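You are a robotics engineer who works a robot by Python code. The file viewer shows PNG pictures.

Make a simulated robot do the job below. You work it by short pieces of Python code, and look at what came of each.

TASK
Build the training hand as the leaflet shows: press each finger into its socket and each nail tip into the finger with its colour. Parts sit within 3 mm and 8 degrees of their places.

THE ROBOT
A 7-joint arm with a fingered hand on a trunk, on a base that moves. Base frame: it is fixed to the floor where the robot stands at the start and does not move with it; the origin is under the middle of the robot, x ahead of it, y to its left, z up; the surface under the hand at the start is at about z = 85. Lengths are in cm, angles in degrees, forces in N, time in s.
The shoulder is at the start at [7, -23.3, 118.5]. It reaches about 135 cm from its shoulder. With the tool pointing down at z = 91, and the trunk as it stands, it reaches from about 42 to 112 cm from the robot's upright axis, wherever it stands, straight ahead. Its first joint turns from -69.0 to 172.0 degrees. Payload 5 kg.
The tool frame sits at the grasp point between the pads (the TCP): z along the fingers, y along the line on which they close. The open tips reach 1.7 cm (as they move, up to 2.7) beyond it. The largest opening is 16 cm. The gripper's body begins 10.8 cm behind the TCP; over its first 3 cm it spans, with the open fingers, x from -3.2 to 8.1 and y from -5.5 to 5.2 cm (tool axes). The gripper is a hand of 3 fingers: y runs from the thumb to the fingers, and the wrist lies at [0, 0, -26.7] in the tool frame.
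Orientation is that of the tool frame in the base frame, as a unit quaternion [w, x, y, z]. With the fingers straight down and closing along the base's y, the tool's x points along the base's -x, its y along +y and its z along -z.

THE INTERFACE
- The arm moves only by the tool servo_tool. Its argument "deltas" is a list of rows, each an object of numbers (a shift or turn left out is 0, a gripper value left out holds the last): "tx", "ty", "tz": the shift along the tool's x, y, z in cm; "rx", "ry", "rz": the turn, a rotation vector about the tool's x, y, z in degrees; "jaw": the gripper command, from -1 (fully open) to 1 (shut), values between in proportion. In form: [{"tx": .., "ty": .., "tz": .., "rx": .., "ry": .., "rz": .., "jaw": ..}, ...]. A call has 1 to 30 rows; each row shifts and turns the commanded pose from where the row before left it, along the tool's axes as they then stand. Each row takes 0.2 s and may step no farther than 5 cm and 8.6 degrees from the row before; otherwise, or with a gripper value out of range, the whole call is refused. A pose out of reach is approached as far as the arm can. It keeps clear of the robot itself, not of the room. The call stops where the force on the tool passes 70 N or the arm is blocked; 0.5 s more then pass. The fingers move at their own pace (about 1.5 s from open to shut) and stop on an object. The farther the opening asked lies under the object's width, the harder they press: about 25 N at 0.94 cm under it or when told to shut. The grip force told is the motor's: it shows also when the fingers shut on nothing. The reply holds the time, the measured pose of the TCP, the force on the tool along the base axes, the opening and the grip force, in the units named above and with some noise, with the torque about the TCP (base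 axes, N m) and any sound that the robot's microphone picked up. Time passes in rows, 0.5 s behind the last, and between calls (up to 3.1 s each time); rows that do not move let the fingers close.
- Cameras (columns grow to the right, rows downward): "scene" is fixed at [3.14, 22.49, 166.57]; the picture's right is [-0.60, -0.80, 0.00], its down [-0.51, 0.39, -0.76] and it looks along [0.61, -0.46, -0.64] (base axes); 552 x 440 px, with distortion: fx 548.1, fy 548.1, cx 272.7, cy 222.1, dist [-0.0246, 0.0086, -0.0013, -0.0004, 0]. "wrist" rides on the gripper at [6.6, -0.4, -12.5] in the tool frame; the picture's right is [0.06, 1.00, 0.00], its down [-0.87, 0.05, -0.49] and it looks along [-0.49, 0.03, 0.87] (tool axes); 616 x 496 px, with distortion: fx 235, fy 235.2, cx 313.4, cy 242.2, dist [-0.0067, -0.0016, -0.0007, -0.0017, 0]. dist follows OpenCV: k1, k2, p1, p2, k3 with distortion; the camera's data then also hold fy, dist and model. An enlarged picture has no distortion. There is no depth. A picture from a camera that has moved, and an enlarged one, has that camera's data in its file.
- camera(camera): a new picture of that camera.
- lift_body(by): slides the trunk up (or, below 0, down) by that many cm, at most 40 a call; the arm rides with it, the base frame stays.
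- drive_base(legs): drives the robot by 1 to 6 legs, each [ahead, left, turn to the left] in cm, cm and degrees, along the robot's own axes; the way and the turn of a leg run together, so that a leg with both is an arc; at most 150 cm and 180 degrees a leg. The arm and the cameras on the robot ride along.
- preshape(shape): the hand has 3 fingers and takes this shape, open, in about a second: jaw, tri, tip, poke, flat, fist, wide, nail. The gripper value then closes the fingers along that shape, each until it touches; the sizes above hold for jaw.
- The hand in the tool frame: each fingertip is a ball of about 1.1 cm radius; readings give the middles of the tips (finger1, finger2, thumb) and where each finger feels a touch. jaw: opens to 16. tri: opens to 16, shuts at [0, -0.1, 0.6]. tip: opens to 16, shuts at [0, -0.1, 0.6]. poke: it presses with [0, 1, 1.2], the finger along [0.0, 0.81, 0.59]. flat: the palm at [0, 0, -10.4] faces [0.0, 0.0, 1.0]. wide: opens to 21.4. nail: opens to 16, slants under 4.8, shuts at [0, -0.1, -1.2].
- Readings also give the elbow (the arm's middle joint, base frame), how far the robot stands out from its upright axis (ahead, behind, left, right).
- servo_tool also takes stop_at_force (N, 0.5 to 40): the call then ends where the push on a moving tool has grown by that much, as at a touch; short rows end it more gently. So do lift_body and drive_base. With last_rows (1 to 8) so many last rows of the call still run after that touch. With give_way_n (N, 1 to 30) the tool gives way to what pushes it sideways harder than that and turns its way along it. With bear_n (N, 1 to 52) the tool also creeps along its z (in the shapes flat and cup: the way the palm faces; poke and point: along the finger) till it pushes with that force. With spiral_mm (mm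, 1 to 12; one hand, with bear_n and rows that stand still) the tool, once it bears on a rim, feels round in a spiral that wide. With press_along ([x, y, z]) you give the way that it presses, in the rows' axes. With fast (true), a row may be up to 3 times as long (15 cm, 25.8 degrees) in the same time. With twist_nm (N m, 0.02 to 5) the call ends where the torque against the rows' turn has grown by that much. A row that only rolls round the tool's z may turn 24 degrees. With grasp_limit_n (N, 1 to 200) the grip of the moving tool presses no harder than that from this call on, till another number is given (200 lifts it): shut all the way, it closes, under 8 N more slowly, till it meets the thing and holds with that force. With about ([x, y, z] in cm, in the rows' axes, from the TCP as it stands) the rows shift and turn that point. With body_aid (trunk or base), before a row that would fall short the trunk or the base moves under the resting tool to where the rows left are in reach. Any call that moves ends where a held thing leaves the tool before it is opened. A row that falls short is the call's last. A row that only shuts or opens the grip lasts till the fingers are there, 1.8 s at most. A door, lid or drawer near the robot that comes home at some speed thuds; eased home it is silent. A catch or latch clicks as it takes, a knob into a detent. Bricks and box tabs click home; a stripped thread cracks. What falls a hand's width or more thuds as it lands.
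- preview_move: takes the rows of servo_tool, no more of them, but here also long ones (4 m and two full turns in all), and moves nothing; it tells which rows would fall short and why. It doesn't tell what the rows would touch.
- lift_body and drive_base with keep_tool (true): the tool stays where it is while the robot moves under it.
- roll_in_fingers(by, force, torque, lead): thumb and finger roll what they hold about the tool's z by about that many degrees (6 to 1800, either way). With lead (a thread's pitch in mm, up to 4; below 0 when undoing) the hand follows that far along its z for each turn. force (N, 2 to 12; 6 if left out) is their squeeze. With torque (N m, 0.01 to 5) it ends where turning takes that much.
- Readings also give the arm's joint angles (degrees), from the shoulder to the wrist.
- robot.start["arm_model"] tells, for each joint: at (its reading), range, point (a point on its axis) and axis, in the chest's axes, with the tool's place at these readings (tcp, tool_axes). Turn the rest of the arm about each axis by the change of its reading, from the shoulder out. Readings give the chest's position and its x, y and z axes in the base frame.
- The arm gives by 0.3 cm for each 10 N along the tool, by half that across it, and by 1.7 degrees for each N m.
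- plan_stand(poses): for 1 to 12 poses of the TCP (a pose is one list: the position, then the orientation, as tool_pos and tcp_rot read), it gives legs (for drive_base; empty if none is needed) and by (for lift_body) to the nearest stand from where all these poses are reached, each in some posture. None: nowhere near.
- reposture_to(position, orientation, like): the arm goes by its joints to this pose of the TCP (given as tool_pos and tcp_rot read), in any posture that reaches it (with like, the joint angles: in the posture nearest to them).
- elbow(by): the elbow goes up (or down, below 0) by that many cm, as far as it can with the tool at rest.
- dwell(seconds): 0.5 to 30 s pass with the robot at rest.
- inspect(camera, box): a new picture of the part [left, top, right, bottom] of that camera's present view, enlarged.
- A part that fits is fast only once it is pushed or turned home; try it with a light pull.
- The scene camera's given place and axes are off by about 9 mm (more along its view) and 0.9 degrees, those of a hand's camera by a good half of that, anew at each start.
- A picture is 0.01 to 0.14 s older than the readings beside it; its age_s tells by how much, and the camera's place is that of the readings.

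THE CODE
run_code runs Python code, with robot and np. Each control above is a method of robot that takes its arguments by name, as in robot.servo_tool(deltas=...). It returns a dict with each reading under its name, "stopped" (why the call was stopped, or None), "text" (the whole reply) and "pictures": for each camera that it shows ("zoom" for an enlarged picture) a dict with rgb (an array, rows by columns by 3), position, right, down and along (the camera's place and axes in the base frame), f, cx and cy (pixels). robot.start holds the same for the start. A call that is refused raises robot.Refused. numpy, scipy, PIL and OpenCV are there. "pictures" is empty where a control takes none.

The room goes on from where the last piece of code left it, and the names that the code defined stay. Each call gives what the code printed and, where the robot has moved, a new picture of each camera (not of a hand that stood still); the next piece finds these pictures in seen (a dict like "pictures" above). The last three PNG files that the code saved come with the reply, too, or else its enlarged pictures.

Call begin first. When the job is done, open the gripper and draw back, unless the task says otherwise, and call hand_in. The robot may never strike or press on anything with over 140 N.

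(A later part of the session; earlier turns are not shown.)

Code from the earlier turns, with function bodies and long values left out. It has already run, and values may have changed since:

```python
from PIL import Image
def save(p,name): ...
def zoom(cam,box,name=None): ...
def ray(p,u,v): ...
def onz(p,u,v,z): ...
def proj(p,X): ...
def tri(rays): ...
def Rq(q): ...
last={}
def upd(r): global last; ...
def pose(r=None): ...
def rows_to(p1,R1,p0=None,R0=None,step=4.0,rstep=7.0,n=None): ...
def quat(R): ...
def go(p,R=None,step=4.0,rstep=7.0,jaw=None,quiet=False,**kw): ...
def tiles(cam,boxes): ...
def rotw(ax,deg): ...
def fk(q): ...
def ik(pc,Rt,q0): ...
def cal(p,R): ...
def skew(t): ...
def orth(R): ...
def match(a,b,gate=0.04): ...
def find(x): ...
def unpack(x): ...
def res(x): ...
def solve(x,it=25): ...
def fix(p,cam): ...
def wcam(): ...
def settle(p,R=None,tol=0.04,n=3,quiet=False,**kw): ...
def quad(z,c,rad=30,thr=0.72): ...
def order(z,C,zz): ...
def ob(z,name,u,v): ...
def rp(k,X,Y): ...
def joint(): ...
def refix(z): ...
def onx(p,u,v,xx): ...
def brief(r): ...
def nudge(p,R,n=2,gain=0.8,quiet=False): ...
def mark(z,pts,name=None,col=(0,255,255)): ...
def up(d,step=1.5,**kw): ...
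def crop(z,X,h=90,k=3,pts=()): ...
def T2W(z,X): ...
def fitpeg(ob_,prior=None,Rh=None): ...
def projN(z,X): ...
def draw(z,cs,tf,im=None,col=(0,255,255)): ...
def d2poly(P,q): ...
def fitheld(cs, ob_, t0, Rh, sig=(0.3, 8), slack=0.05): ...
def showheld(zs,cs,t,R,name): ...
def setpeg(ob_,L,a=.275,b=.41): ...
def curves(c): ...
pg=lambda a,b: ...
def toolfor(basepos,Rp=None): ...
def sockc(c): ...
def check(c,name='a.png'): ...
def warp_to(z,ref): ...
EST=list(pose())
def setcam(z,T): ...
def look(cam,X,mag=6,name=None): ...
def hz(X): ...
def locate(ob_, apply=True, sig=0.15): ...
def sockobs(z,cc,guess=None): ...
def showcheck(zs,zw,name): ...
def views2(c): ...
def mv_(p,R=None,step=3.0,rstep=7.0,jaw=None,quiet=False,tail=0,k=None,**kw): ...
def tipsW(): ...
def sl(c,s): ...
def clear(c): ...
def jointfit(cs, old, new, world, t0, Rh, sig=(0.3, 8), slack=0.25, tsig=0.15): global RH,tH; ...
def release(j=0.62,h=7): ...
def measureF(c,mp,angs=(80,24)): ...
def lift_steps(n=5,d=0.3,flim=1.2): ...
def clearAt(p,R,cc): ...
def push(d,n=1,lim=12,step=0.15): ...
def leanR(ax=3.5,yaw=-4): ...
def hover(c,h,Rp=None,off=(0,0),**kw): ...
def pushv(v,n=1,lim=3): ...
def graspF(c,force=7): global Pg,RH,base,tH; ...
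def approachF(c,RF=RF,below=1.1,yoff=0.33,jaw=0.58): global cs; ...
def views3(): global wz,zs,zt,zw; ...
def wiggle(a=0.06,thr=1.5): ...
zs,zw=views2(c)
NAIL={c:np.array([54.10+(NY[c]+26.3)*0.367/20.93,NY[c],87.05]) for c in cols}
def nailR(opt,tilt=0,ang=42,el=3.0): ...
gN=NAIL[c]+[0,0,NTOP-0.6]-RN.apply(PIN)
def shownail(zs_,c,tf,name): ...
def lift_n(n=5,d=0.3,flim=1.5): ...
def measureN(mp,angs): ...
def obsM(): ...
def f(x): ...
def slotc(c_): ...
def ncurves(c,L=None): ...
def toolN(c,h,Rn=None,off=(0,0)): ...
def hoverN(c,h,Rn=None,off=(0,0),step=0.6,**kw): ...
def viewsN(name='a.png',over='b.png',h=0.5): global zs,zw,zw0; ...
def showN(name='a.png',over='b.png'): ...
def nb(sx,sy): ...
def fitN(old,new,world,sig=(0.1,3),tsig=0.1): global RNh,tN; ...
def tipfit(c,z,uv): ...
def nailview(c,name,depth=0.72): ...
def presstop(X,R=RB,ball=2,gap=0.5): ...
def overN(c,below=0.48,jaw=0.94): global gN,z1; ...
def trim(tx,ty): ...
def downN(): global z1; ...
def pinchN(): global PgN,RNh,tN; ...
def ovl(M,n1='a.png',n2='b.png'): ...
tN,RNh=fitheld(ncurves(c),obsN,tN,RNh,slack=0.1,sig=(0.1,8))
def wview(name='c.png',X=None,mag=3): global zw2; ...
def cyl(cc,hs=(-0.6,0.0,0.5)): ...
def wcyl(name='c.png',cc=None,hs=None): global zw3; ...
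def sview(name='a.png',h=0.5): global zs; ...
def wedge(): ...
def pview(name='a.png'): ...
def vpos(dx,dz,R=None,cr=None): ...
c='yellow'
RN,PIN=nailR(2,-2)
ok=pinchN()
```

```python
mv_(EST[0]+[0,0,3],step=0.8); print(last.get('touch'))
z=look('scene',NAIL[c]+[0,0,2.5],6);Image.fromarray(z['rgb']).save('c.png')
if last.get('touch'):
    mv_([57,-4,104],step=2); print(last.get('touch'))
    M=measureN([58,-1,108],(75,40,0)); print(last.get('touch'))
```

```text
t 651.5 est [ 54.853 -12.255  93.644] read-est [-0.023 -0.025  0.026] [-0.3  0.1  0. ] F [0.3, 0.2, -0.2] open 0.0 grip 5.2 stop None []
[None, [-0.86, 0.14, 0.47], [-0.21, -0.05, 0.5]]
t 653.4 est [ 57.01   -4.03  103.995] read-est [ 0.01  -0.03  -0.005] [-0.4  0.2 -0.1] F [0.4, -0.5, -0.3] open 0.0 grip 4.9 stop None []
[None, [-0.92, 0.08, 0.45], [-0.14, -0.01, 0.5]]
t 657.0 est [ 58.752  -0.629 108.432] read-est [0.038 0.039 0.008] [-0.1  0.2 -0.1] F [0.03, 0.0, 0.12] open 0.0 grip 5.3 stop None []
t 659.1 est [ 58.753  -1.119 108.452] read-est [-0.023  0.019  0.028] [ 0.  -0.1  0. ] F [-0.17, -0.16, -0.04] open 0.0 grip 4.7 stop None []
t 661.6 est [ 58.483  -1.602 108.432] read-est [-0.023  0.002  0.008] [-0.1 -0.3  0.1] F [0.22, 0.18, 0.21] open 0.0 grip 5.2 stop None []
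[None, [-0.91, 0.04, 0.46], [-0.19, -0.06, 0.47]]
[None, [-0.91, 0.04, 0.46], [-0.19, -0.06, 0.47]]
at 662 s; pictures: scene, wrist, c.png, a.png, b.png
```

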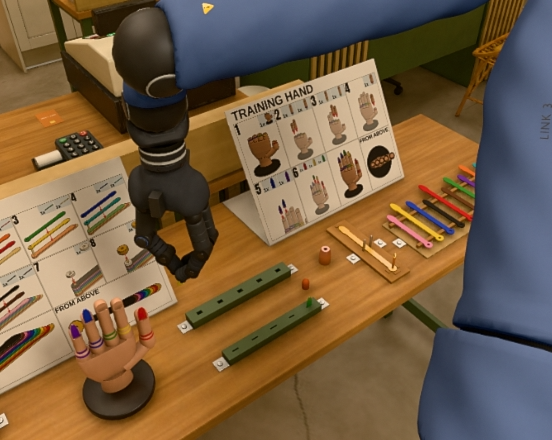

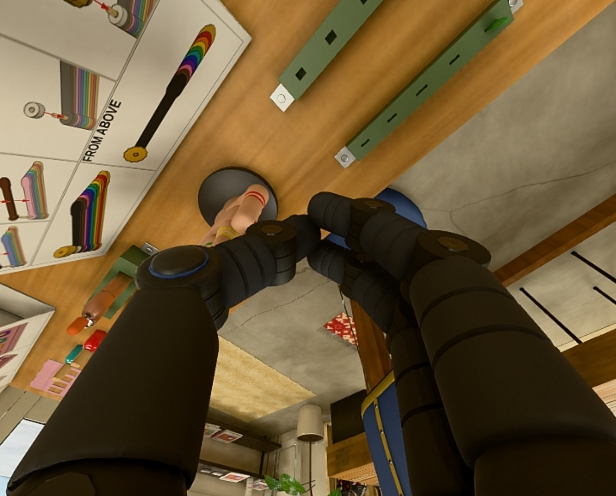

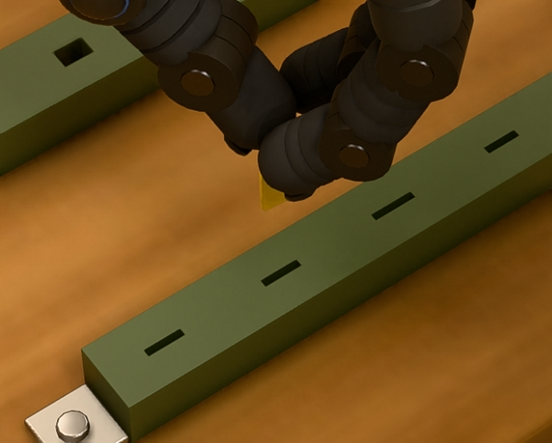

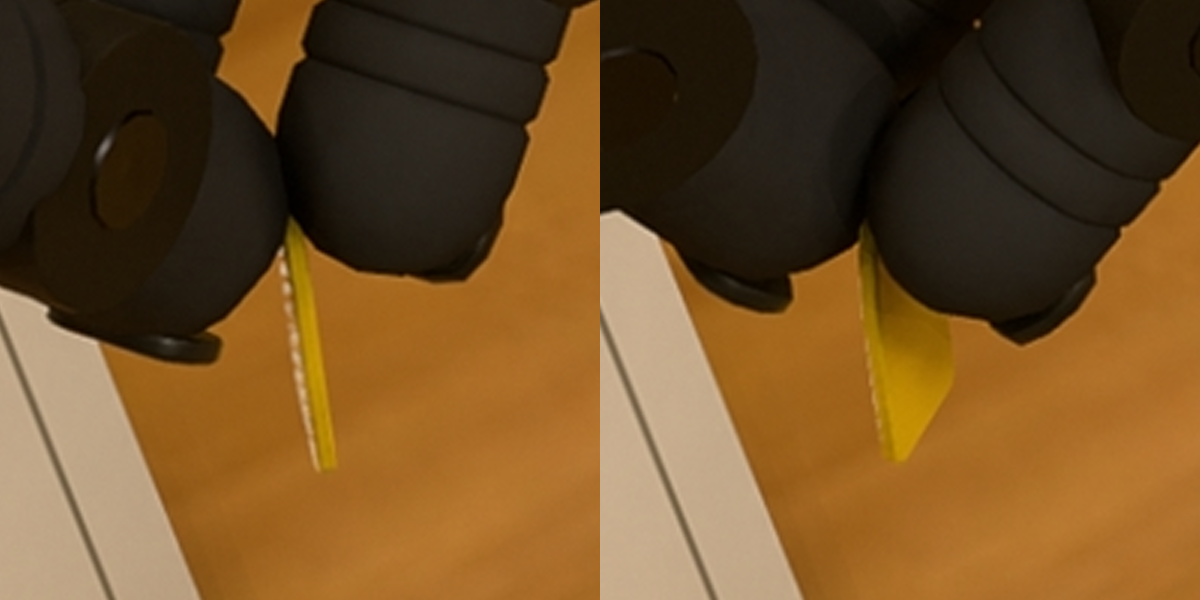

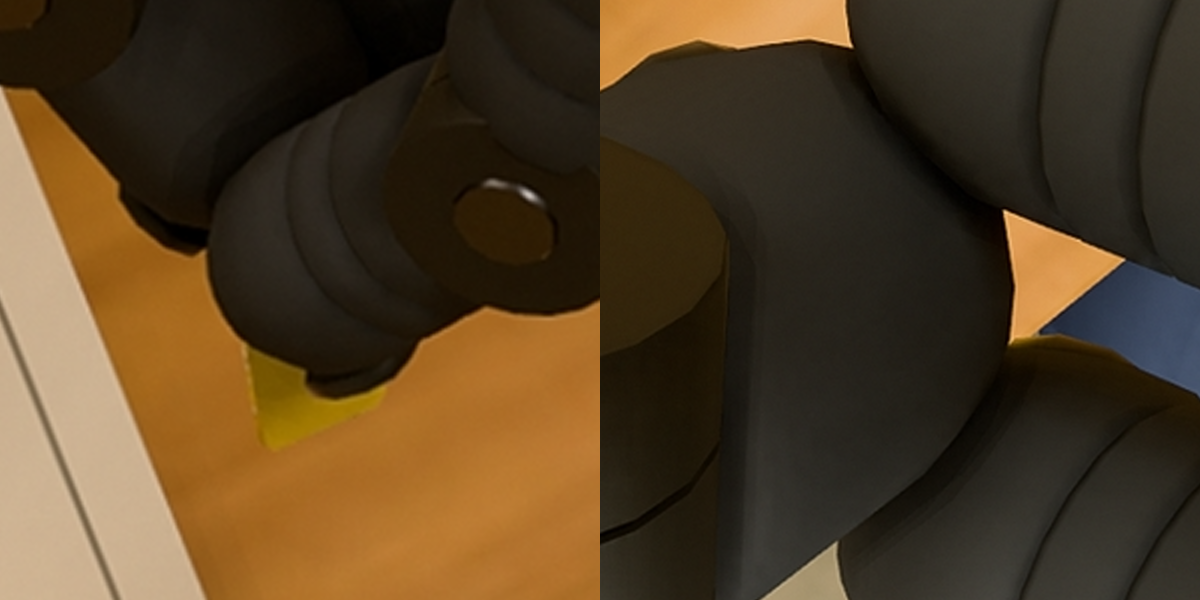

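```python
obsN=[(M[0],nb(-1,1),[(334,468)]),(M[0],nb(1,1),[(320,471)]),(M[0],'f',[(336,455),(320,340),(303,238)]),(M[0],'b',[(312,458),(293,350),(279,255)]),
(M[1],nb(-1,1),[(303,464)]),(M[1],nb(1,1),[(289,461)]),(M[1],nb(-1,-1),[(352,388)]),(M[1],'b',[(280,448),(266,350),(258,245)]),(M[1],'f',[(354,372),(348,322)]),
(M[2],nb(-1,1),[(273,450)]),(M[2],nb(-1,-1),[(378,406)]),(M[2],'b',[(258,437),(245,350)])]
tN0,RNh0=tN.copy(),RNh
tN,RNh=fitheld(ncurves(c),obsN,tN,RNh,slack=0.07,sig=(0.12,8))
ovl(M)
p,R=toolN(c,0);print(p,np.degrees((R*RN.inv()).as_rotvec()))
for b in [[1.5,0.6,0.53],[-1.5,0.7,0.55],[0,-0.72,0.43]]: print(p+R.apply(b))
print(R.as_matrix())
```

```text
shift [-0.031  0.095  0.082] rot(piece axes) [ 1.3 -1.3 -4.1] sd [0.07 0.05 0.08 1.04 0.43 0.84] rms mm 0.14 slack [-0.02 -0.   -0.01 -0.   -0.01 -0.   -0.01 -0.02 -0.01]
{(-1, 1): [333.0, 466.0], (-1, -1): [313.0, 384.0], (1, 1): [319.0, 469.0], (1, -1): [299.0, 387.0]}
{(-1, 1): [299.0, 466.0], (-1, -1): [350.0, 383.0], (1, 1): [286.0, 462.0], (1, -1): [338.0, 380.0]}
{(-1, 1): [269.0, 451.0], (-1, -1): [378.0, 405.0], (1, 1): [263.0, 442.0], (1, -1): [372.0, 396.0]}
{(-1, 1): [236.0, 173.0], (-1, -1): [367.0, 72.0], (1, 1): [222.0, 160.0], (1, -1): [354.0, 58.0]}
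[ 60.829   8.014 107.696] [-1.236  1.26   4.129]
[ 61.422   6.534 107.105]
[ 59.237   8.586 107.27 ]
[ 61.305   8.527 107.234]
[[ 0.704 -0.706 -0.075]
 [-0.707 -0.707  0.01 ]
 [-0.06   0.046 -0.997]]
at 662 s; pictures: a.png, b.png
```

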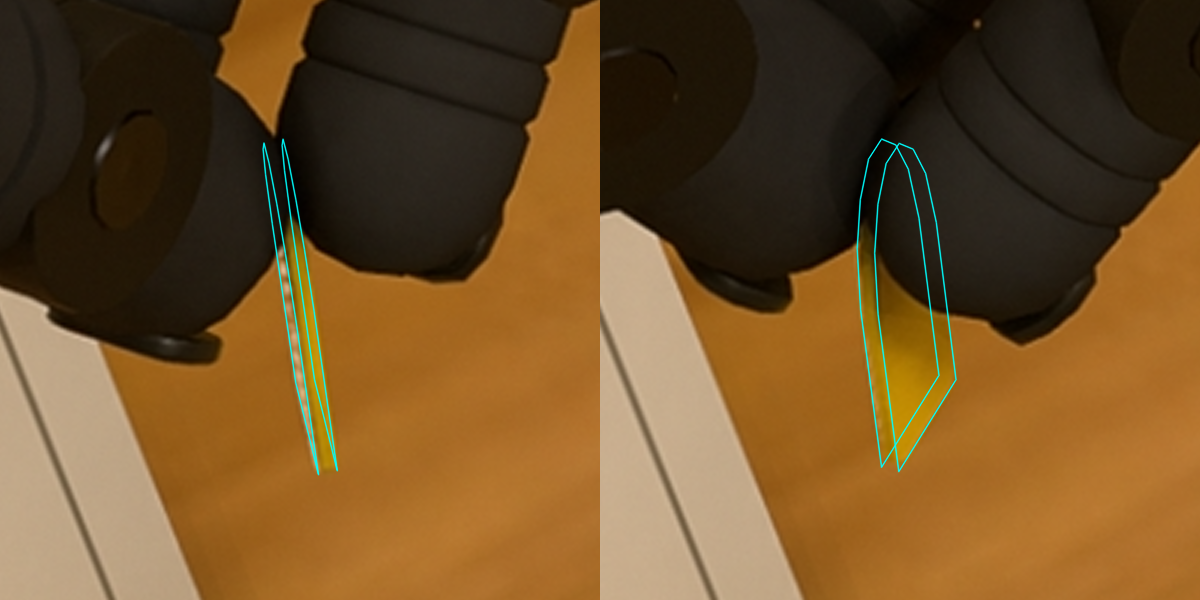

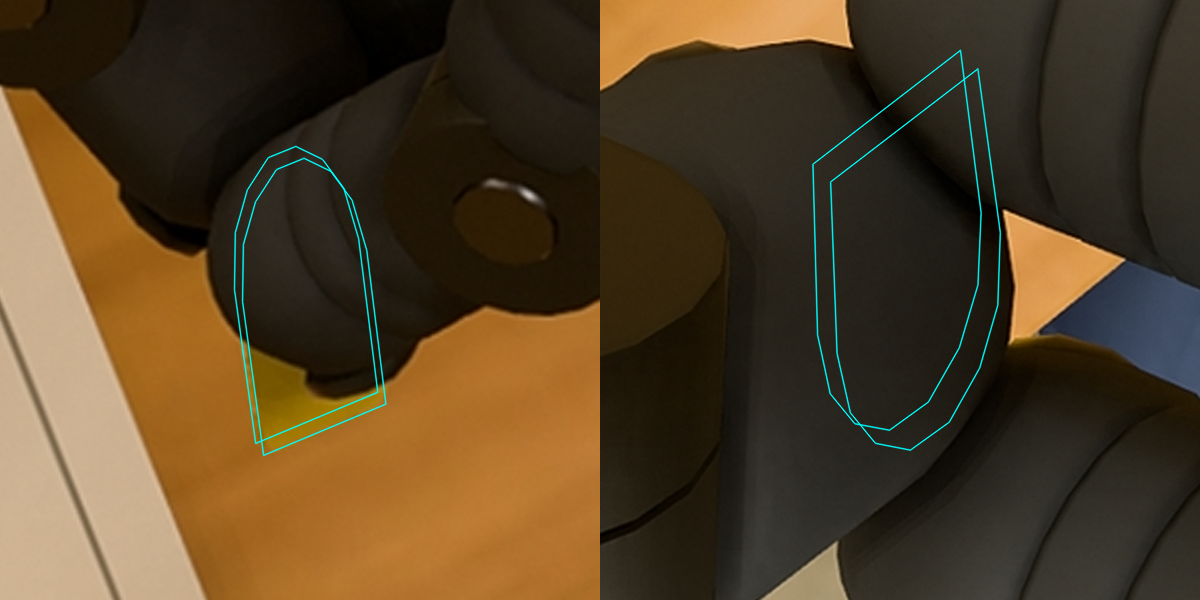

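```python
p,R=toolN(c,6,off=(-0.2,0));mv_([59.5,1,p[2]],R,step=2);mv_(p,R,step=2)
hoverN(c,3.6,off=(-0.2,0),step=1.0,stop_at_force=2)
hoverN(c,1.8,off=(-0.2,0),stop_at_force=2)
sview(h=1.0);wcyl()
```

```text
t 663.3 est [ 59.506   1.    113.706] read-est [0.014 0.    0.024] [-0.   0.  -0.2] F [0.4, -0.6, -0.9] open 0.0 grip 4.6 stop None []
t 664.7 est [ 60.599   7.997 113.718] read-est [-0.029 -0.017  0.022] [-0.1  0.1 -0.2] F [-0.2, 0.4, 0.8] open 0.0 grip 4.8 stop None []
t 666.4 est [ 60.662   8.025 111.288] read-est [ 0.078  0.025 -0.018] [-0.   0.  -0.2] F [0.22, 0.03, -0.33] open 0.0 grip 5.6 stop None []
t 667.9 est [ 60.629   8.014 109.496] read-est [-0.049  0.196  0.124] [-0.   0.  -0.2] F [0.17, 0.27, -0.02] open 0.0 grip 5.0 stop None []
nail bottom - slot [-0.2    0.001  1.8  ] [-0.   0.  -0.1] [None, [-0.87, 0.12, 0.5], [-0.14, 0.0, 0.5]]
{(-1, 1): [232.0, 328.0], (-1, -1): [464.0, 215.0]} [[280.0, 607.0], [554.0, 470.0]]
at 668 s; pictures: scene, wrist, a.png, c.png
```

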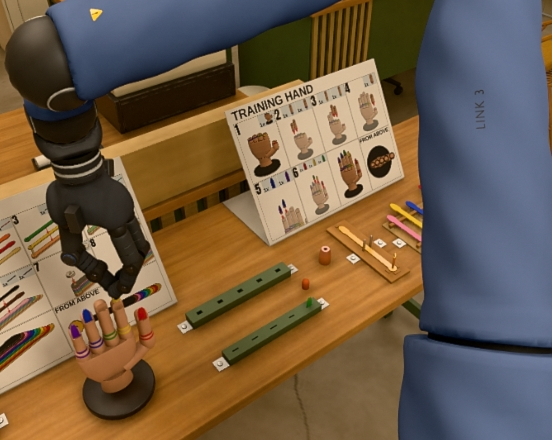

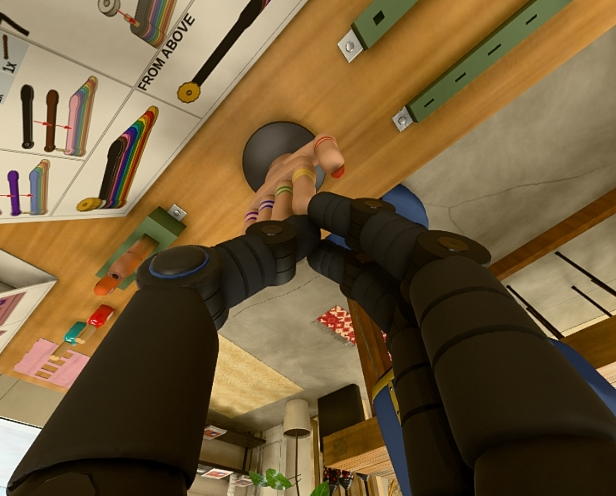

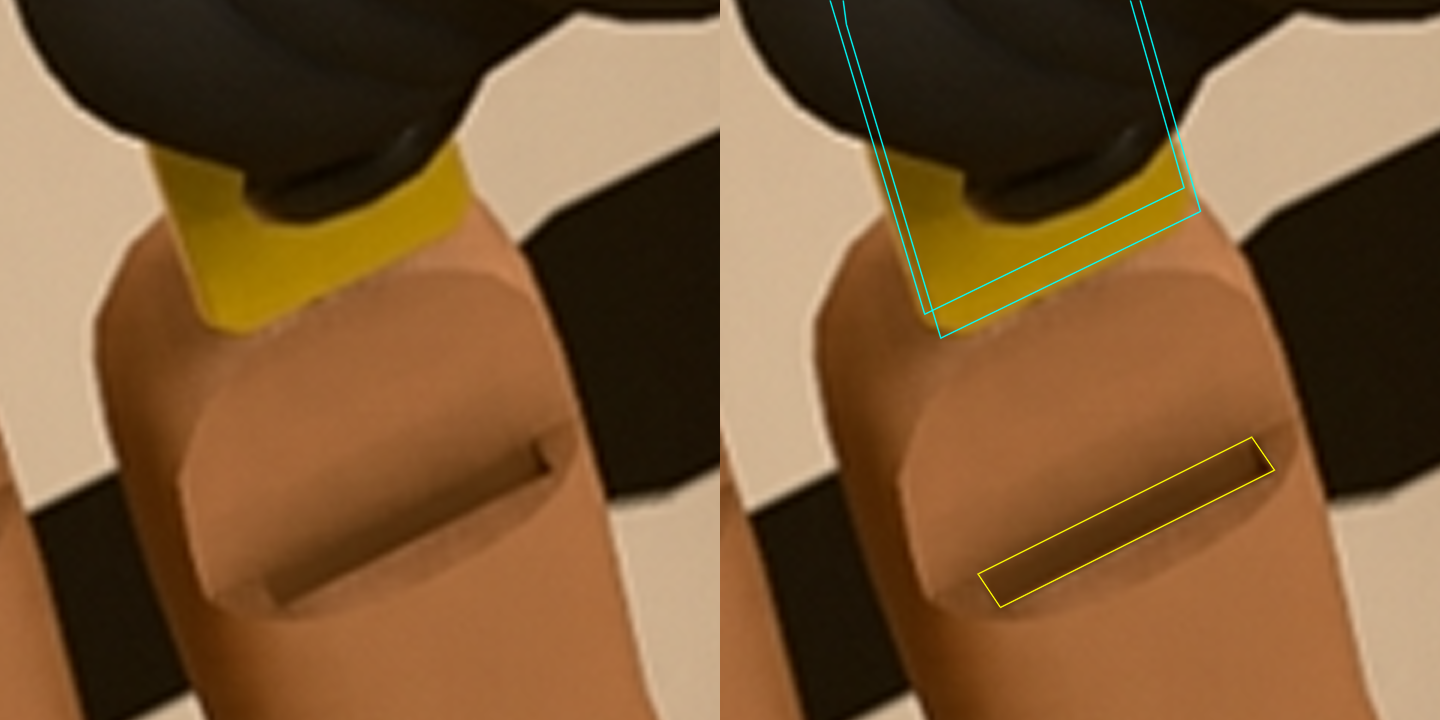

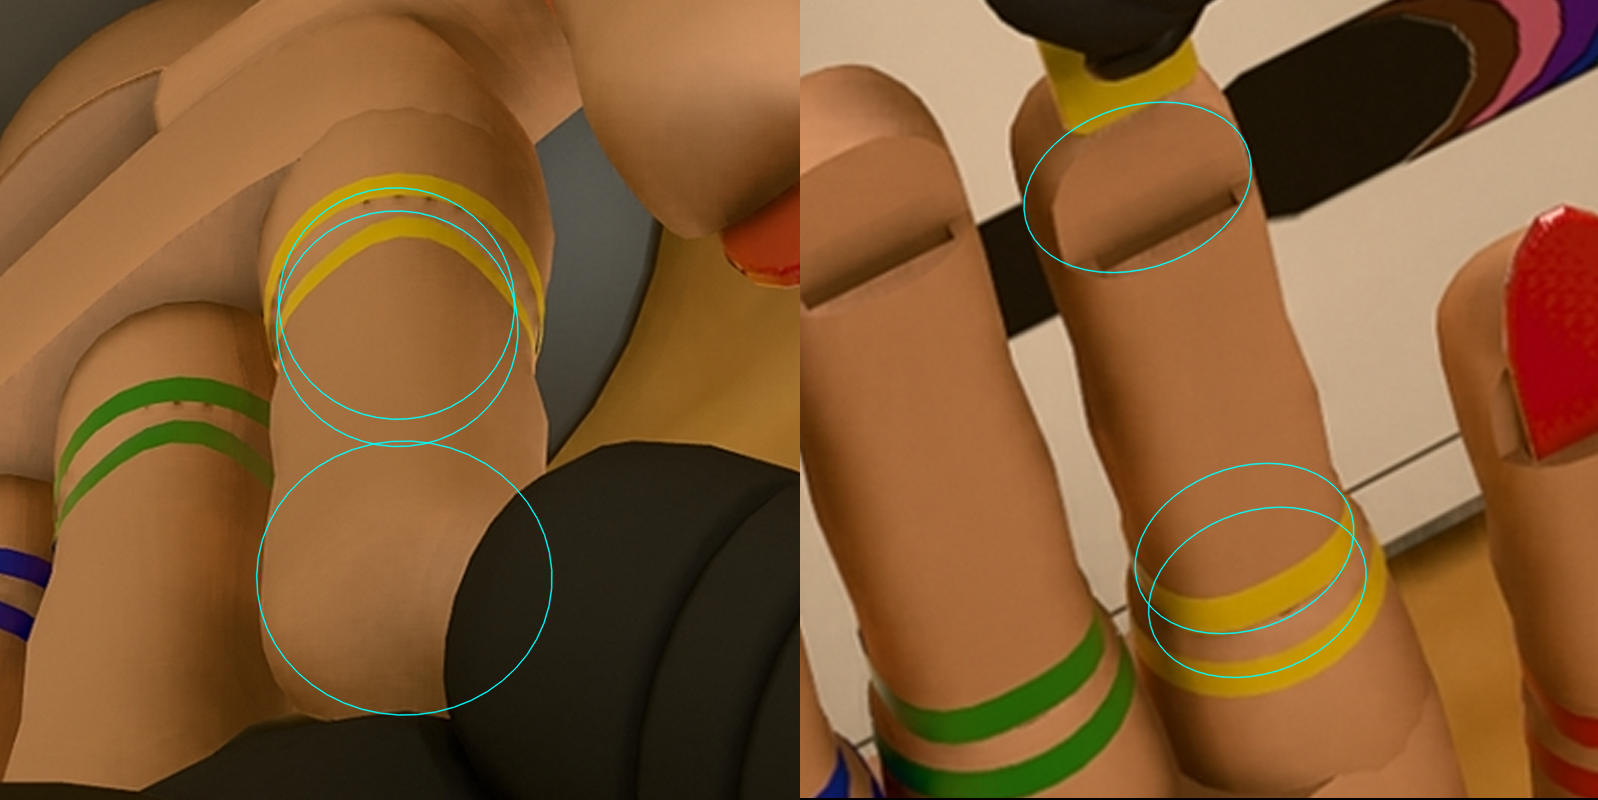

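```python
EST[0]=EST[0]+[-0.01,0.03,-0.04]
hoverN(c,1.0,off=(-0.15,0),stop_at_force=2)
hoverN(c,0.4,off=(-0.08,0),step=0.3,stop_at_force=2)
sview();wcyl()
```

```text
t 669.1 est [ 60.679   8.014 108.696] read-est [-0.149  0.106  0.124] [-0.   0.  -0.2] F [-0.05, -0.3, -0.1] open 0.0 grip 4.9 stop None []
t 670.5 est [ 60.749   8.014 108.096] read-est [ 0.091  0.076 -0.026] [-0.   0.  -0.2] F [0.01, 0.17, 0.01] open 0.0 grip 4.9 stop None []
nail bottom - slot [-0.08   0.001  0.4  ] [-0.   0.  -0.1] [None, [-0.91, 0.12, 0.57], [-0.19, 0.02, 0.43]]
{(-1, 1): [264.0, 451.0], (-1, -1): [493.0, 338.0]} [[257.0, 522.0], [531.0, 385.0]]
at 671 s; pictures: scene, wrist, a.png, c.png
```

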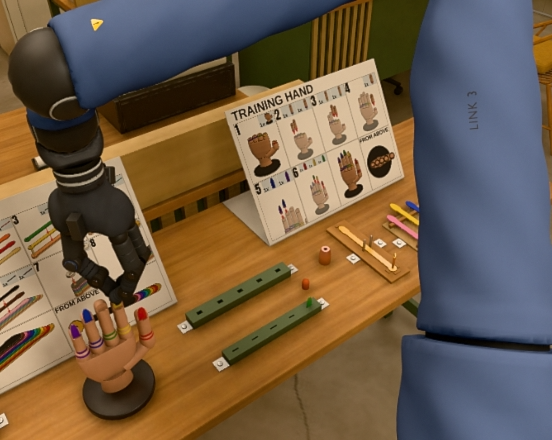

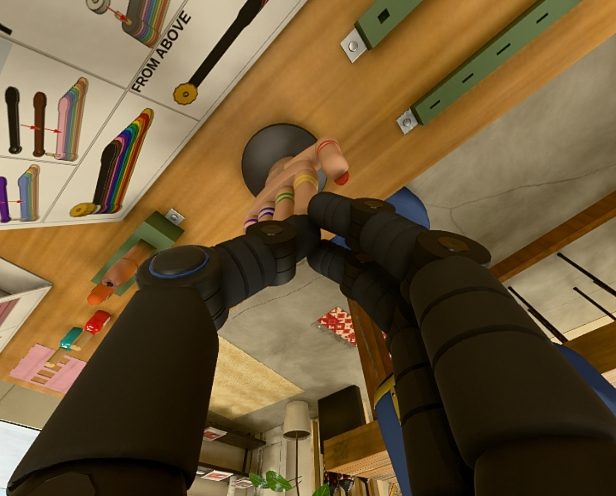

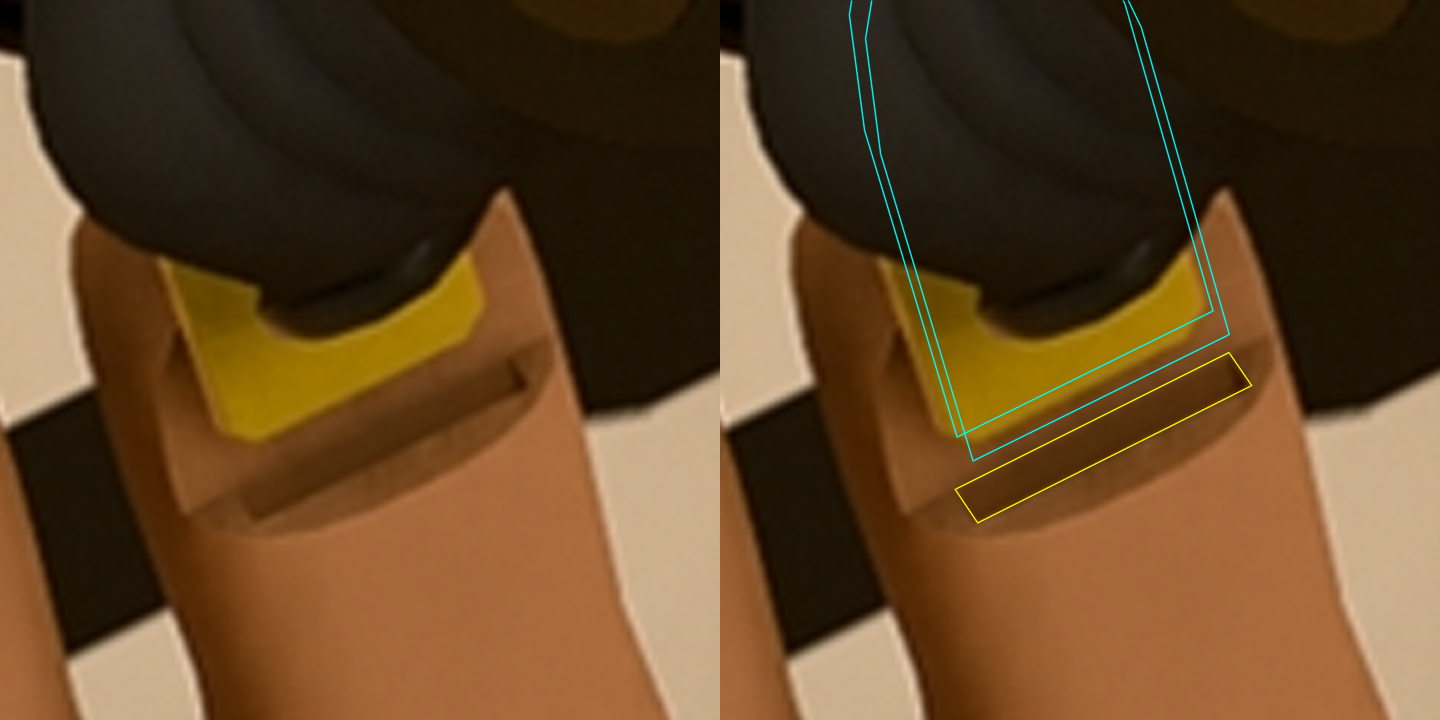

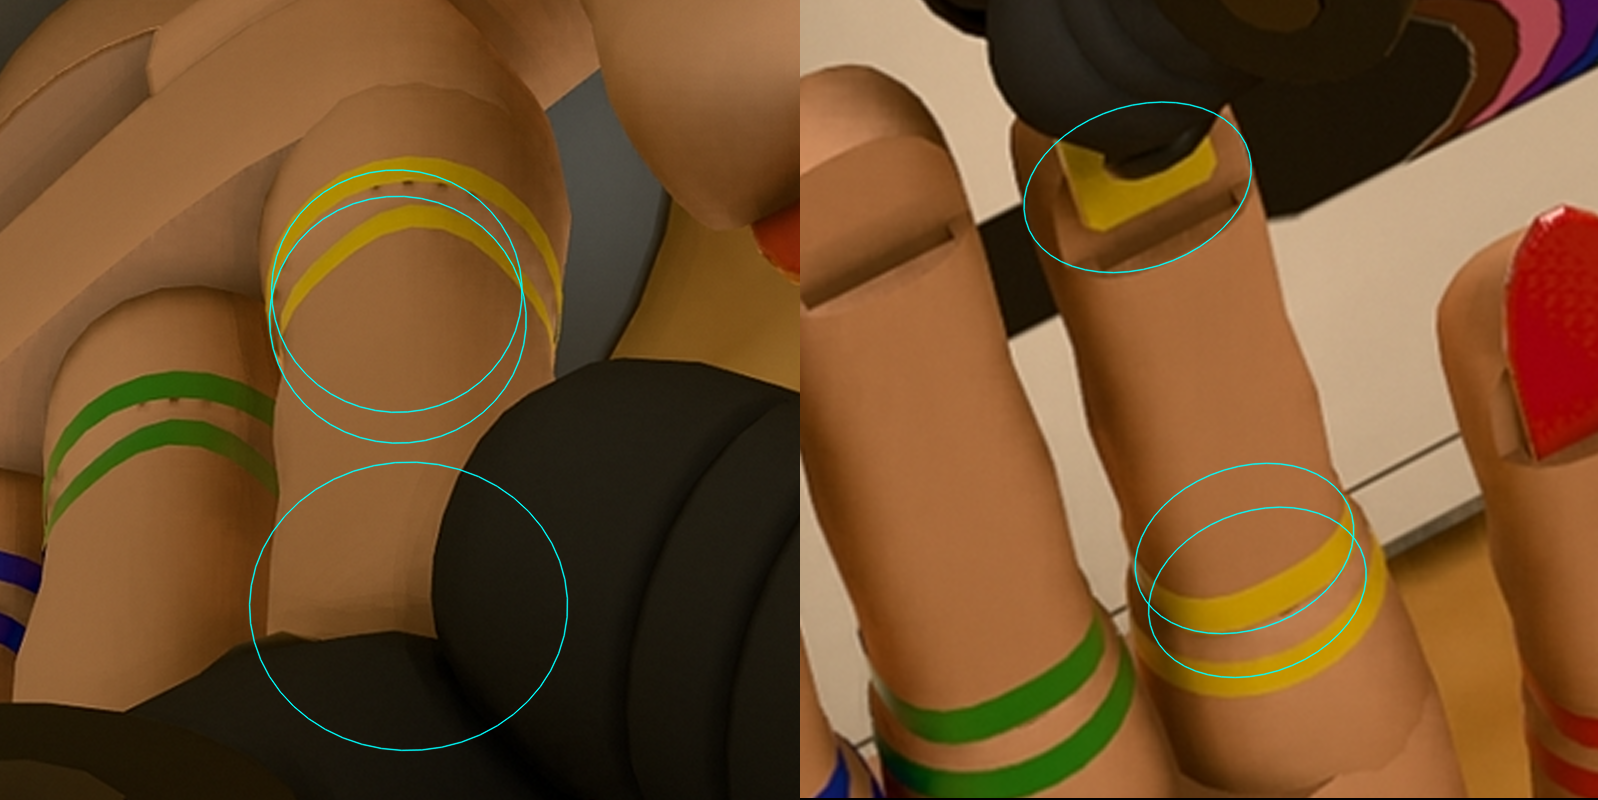

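```python
zsA=zs
EST[0]=EST[0]+[0.06,0.03,0.0]
hoverN(c,0.13,off=(0.01,0),step=0.15,stop_at_force=2)
sview()
Image.fromarray(np.hstack([zsA['rgb'],zs['rgb']])).save('b.png')
```

```text
t 671.7 est [ 60.839   8.014 107.826] read-est [ 0.081 -0.014  0.024] [-0.1  0.3  0.3] F [-0.46, -0.06, 0.04] open 0.0 grip 5.2 stop None []
nail bottom - slot [ 0.003 -0.003  0.131] [-0.   0.1  0.1] [None, [-0.93, 0.13, 0.48], [-0.15, 0.03, 0.46]]
{(-1, 1): [269.0, 481.0], (-1, -1): [497.0, 368.0]} [[257.0, 522.0], [531.0, 385.0]]
at 672 s; pictures: scene, wrist, a.png, b.png
```

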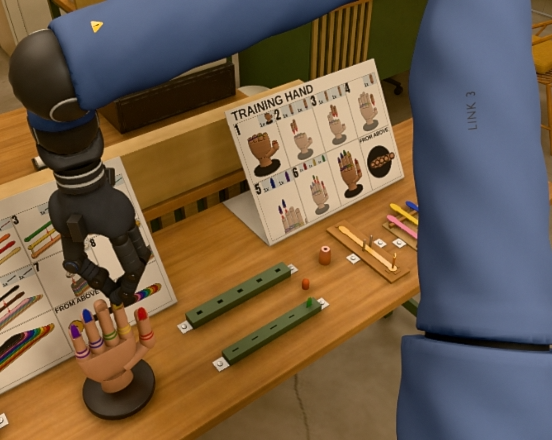

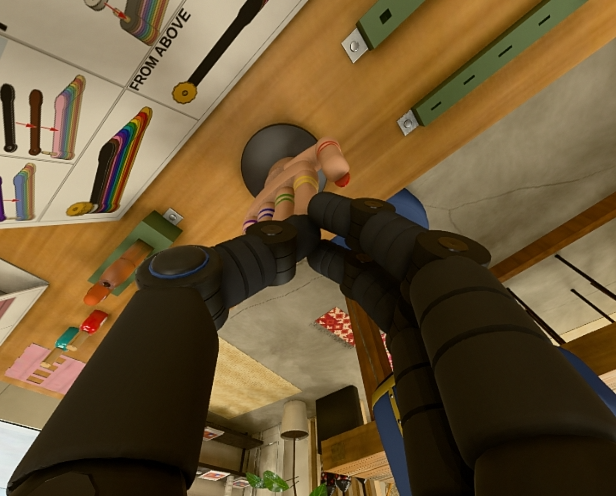

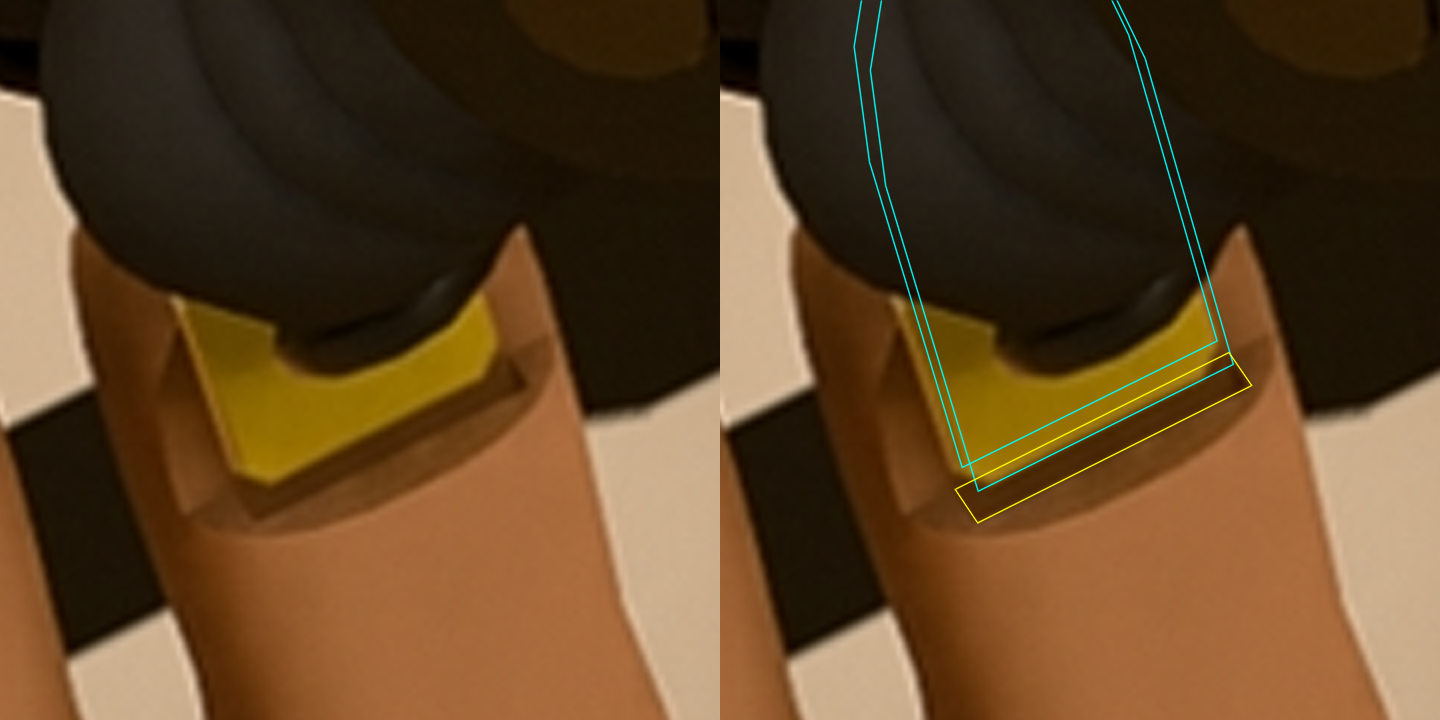

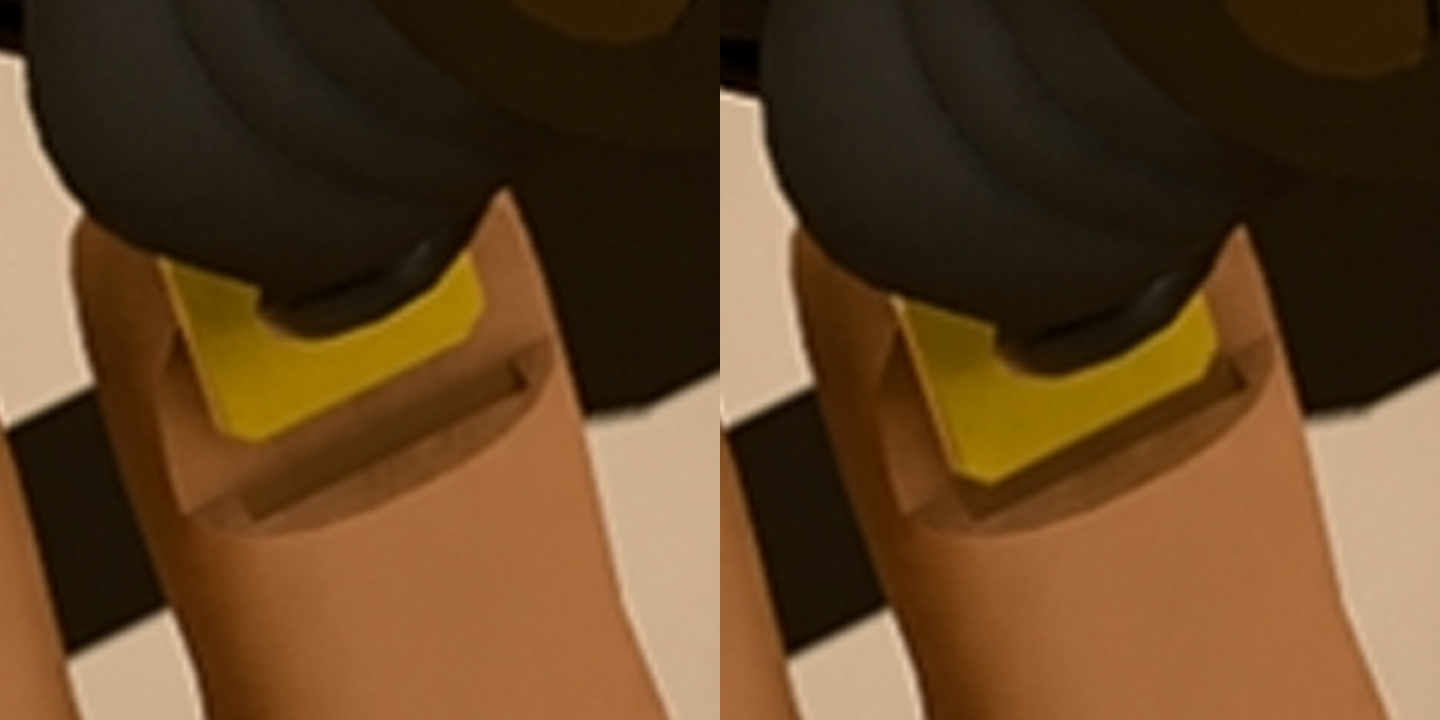

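```python
mv_(EST[0]+[0.0,-0.02,-0.08],tail=2)
pushv(np.array([0,0,-0.11]),2,lim=1.0)
sview()
```

```text
t 672.4 est [ 60.839   7.994 107.746] read-est [0.091 0.096 0.094] [-0.1  0.2  0.2] F [0.05, -0.6, -0.29] open 0.0 grip 5.2 stop None []
est [ 60.84   7.99 107.64] F [-0.32  0.34  0.32] open 0.0 [None, [-0.97, 0.02, 0.48], [-0.18, 0.01, 0.51]] None []
est [ 60.84   7.99 107.53] F [-0.25 -0.3  -0.47] open 0.0 [None, [-0.9, 0.13, 0.46], [-0.24, 0.01, 0.51]] None []
nail bottom - slot [-0.007 -0.028 -0.168] [-0.1  0.3  0.3] [None, [-0.9, 0.13, 0.46], [-0.24, 0.01, 0.51]]
{(-1, 1): [290.0, 527.0], (-1, -1): [517.0, 413.0]} [[257.0, 522.0], [531.0, 385.0]]
at 674 s; pictures: scene, wrist, a.png
```

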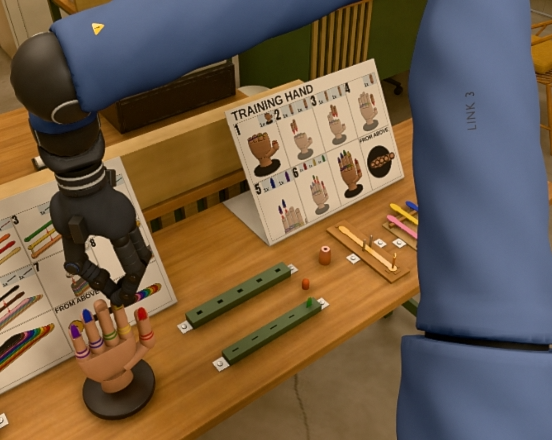

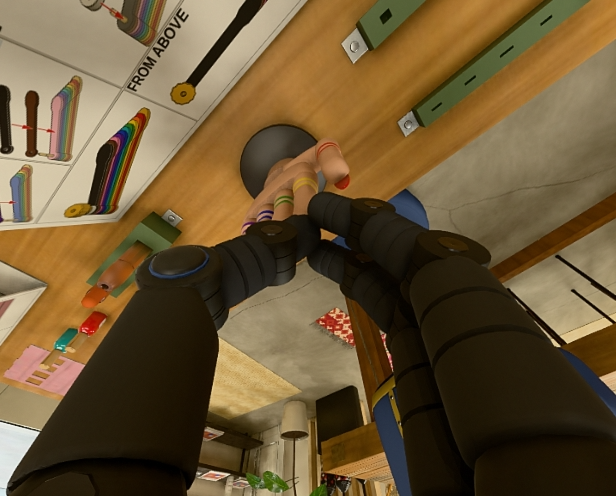

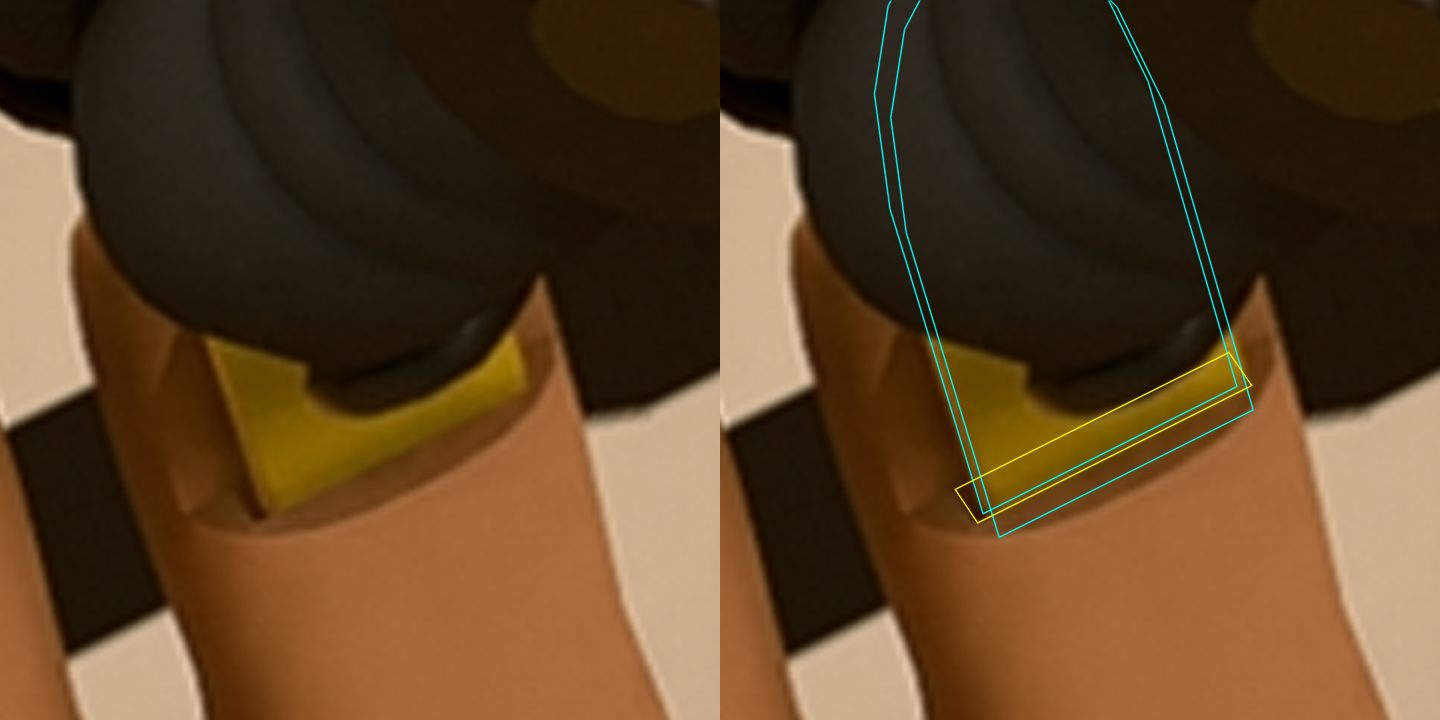

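```python
mv_(EST[0]+[0.0,0.015,-0.06],tail=2)
pushv(np.array([0,0,-0.07]),3,lim=0.7)
r=upd(robot.servo_tool(deltas=[{'jaw':0.935},{'tx':0},{'tx':0}]));print(r['opening'],r.get('touch'),r['mean force'])
z0=nailview(c,'b.png',depth=0.65)
mv_(EST[0]+[0,0,1.5],step=0.5,stop_at_force=2);mv_(EST[0]+[0,0,2],step=1,stop_at_force=2)
nailview(c,'a.png',depth=0.65)
```

```text
t 675.0 est [ 60.839   8.009 107.466] read-est [-0.039  0.131  0.104] [-0.   0.1  0.1] F [0.05, -0.23, -0.07] open 0.0 grip 5.0 stop None []
est [ 60.84   8.01 107.4 ] F [ 0.48 -0.17 -0.1 ] open 0.0 [None, [-0.88, 0.08, 0.55], [-0.19, 0.02, 0.51]] None []
est [ 60.84   8.01 107.33] F [-0.2  -0.44  0.41] open 0.0 [None, [-0.97, 0.1, 0.48], [-0.17, -0.04, 0.51]] None []
est [ 60.84   8.01 107.26] F [-0.07 -0.07  0.27] open 0.0 [None, [-0.93, 0.1, 0.47], [-0.18, -0.03, 0.47]] None []
0.58 None [0.14, 0.21, -0.14]
t 679.9 est [ 60.839   8.009 108.756] read-est [-0.089  0.121  0.054] [ 0.1 -0.1  0. ] F [-0.5, -0.1, 0.6] open 0.59 grip 0.0 stop None []
t 681.1 est [ 60.839   8.009 110.756] read-est [-0.039 -0.039  0.104] [ 0.  -0.1  0. ] F [0.1, 0.1, -0.3] open 0.59 grip 0.1 stop None []
at 681 s; pictures: scene, wrist, b.png, a.png
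```

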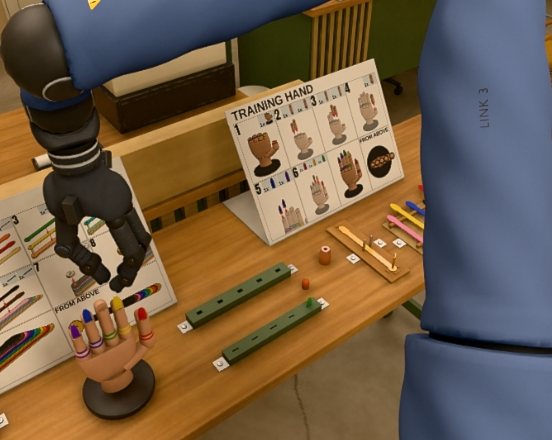

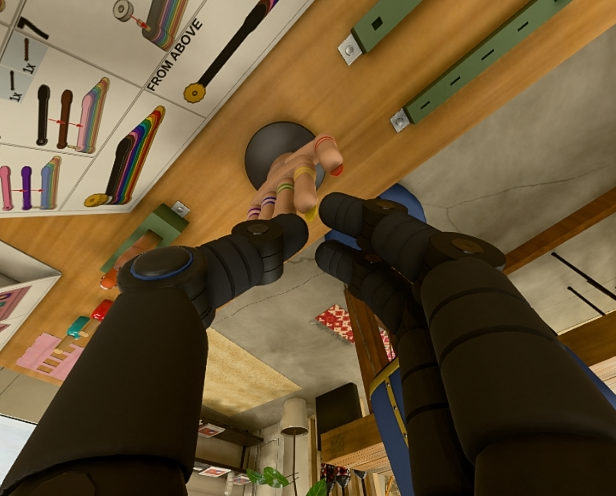

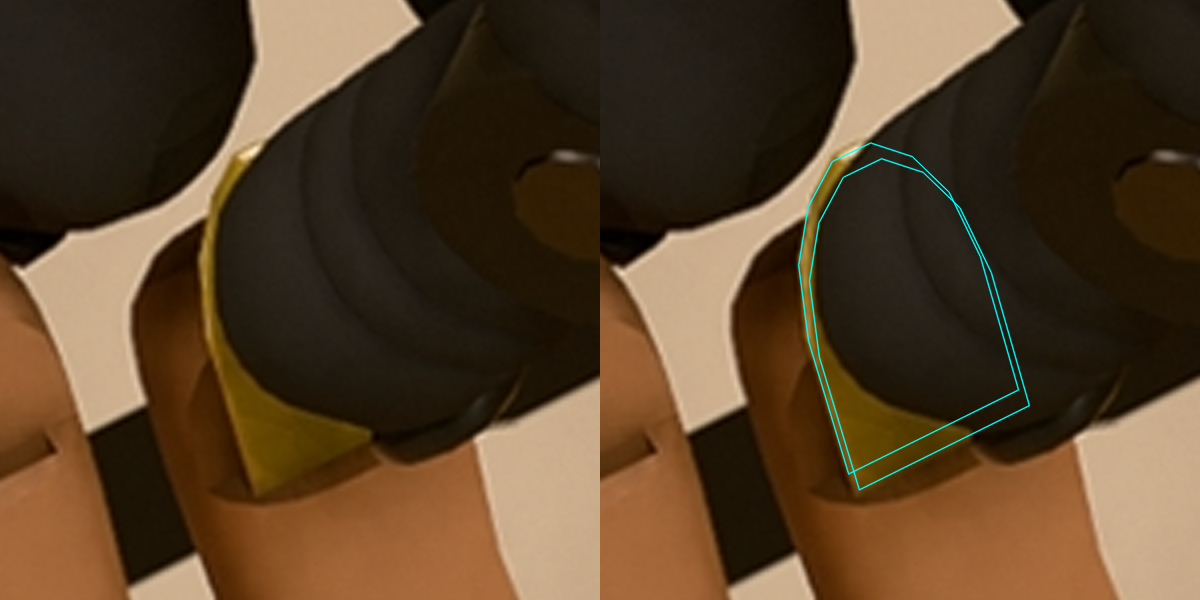

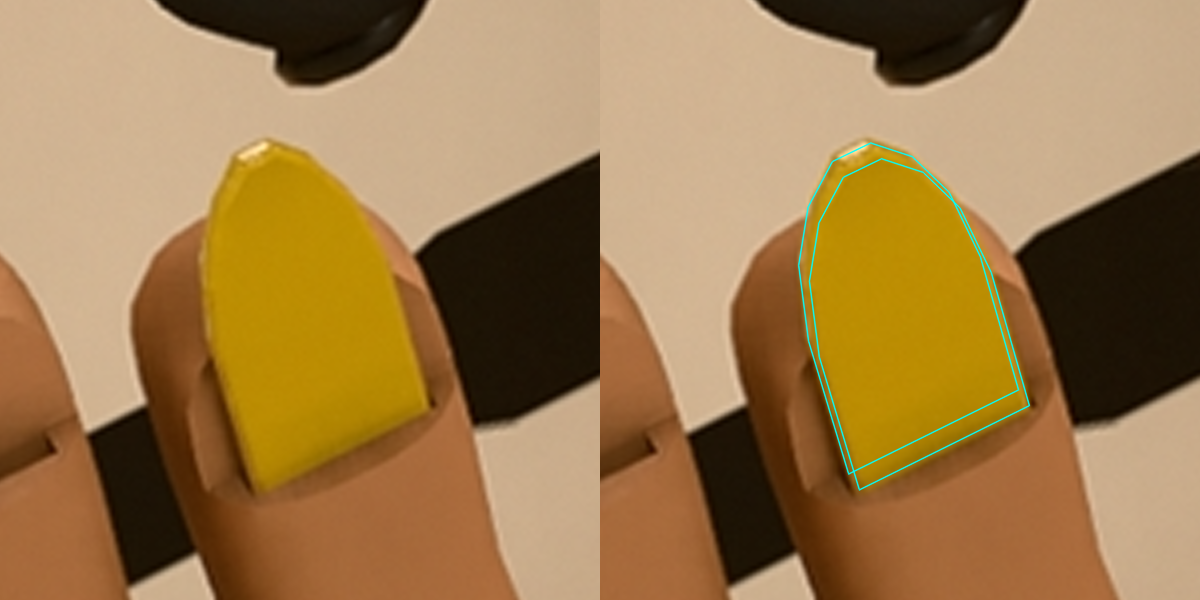

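```python
Rv=toolN(c,0)[1]
r=upd(robot.servo_tool(deltas=[{'jaw':1.0},{'tx':0},{'tx':0}],grasp_limit_n=10));print(r['fingertips'])
mv_(vpos(-0.03,1.2),Rv,step=0.5,tail=1,stop_at_force=1.5)
mv_(vpos(-0.03,0.3),Rv,step=0.25,tail=2,stop_at_force=1.5);print(last.get('touch'))
r=pushv(np.array([0,0,-0.1]),7,lim=3)
pview('a.png');print(last['fingertips'],last['finger_force'])
```

```text
[[1.5, 0.58, 0.53], [-1.5, 0.46, 0.52], [-0.03, -0.68, 0.45]]
t 683.5 est [ 60.721   8.006 109.31 ] read-est [0.119 0.024 0.03 ] [ 0.1 -0.6 -0.3] F [-0.1, -0.9, 0.3] open 0.02 grip 10.5 stop None []
t 685.2 est [ 60.721   8.006 108.41 ] read-est [ 0.039 -0.056  0.01 ] [ 0.1 -0.4 -0.2] F [-0.11, 0.01, 0.13] open 0.02 grip 9.9 stop None []
None
est [ 60.72   8.01 108.31] F [-0.02  0.18 -0.01] open 0.02 None None []
est [ 60.72   8.01 108.21] F [-0.17 -0.21 -0.03] open 0.02 None None []
est [ 60.72   8.01 108.11] F [-0.24  0.07 -0.2 ] open 0.02 None None []
est [ 60.72   8.01 108.01] F [-0.11  0.14  0.04] open 0.02 None None []
est [ 60.72   8.01 107.91] F [-0.09  0.18  0.97] open 0.02 [None, [-0.82, 0.02, 1.1], None] None ['heard: snap']
[[1.54, 0.63, 0.59], [-1.49, 0.31, 0.52], [-0.03, -0.68, 0.45]] 5.1
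at 690 s; pictures: scene, wrist, a.png
```

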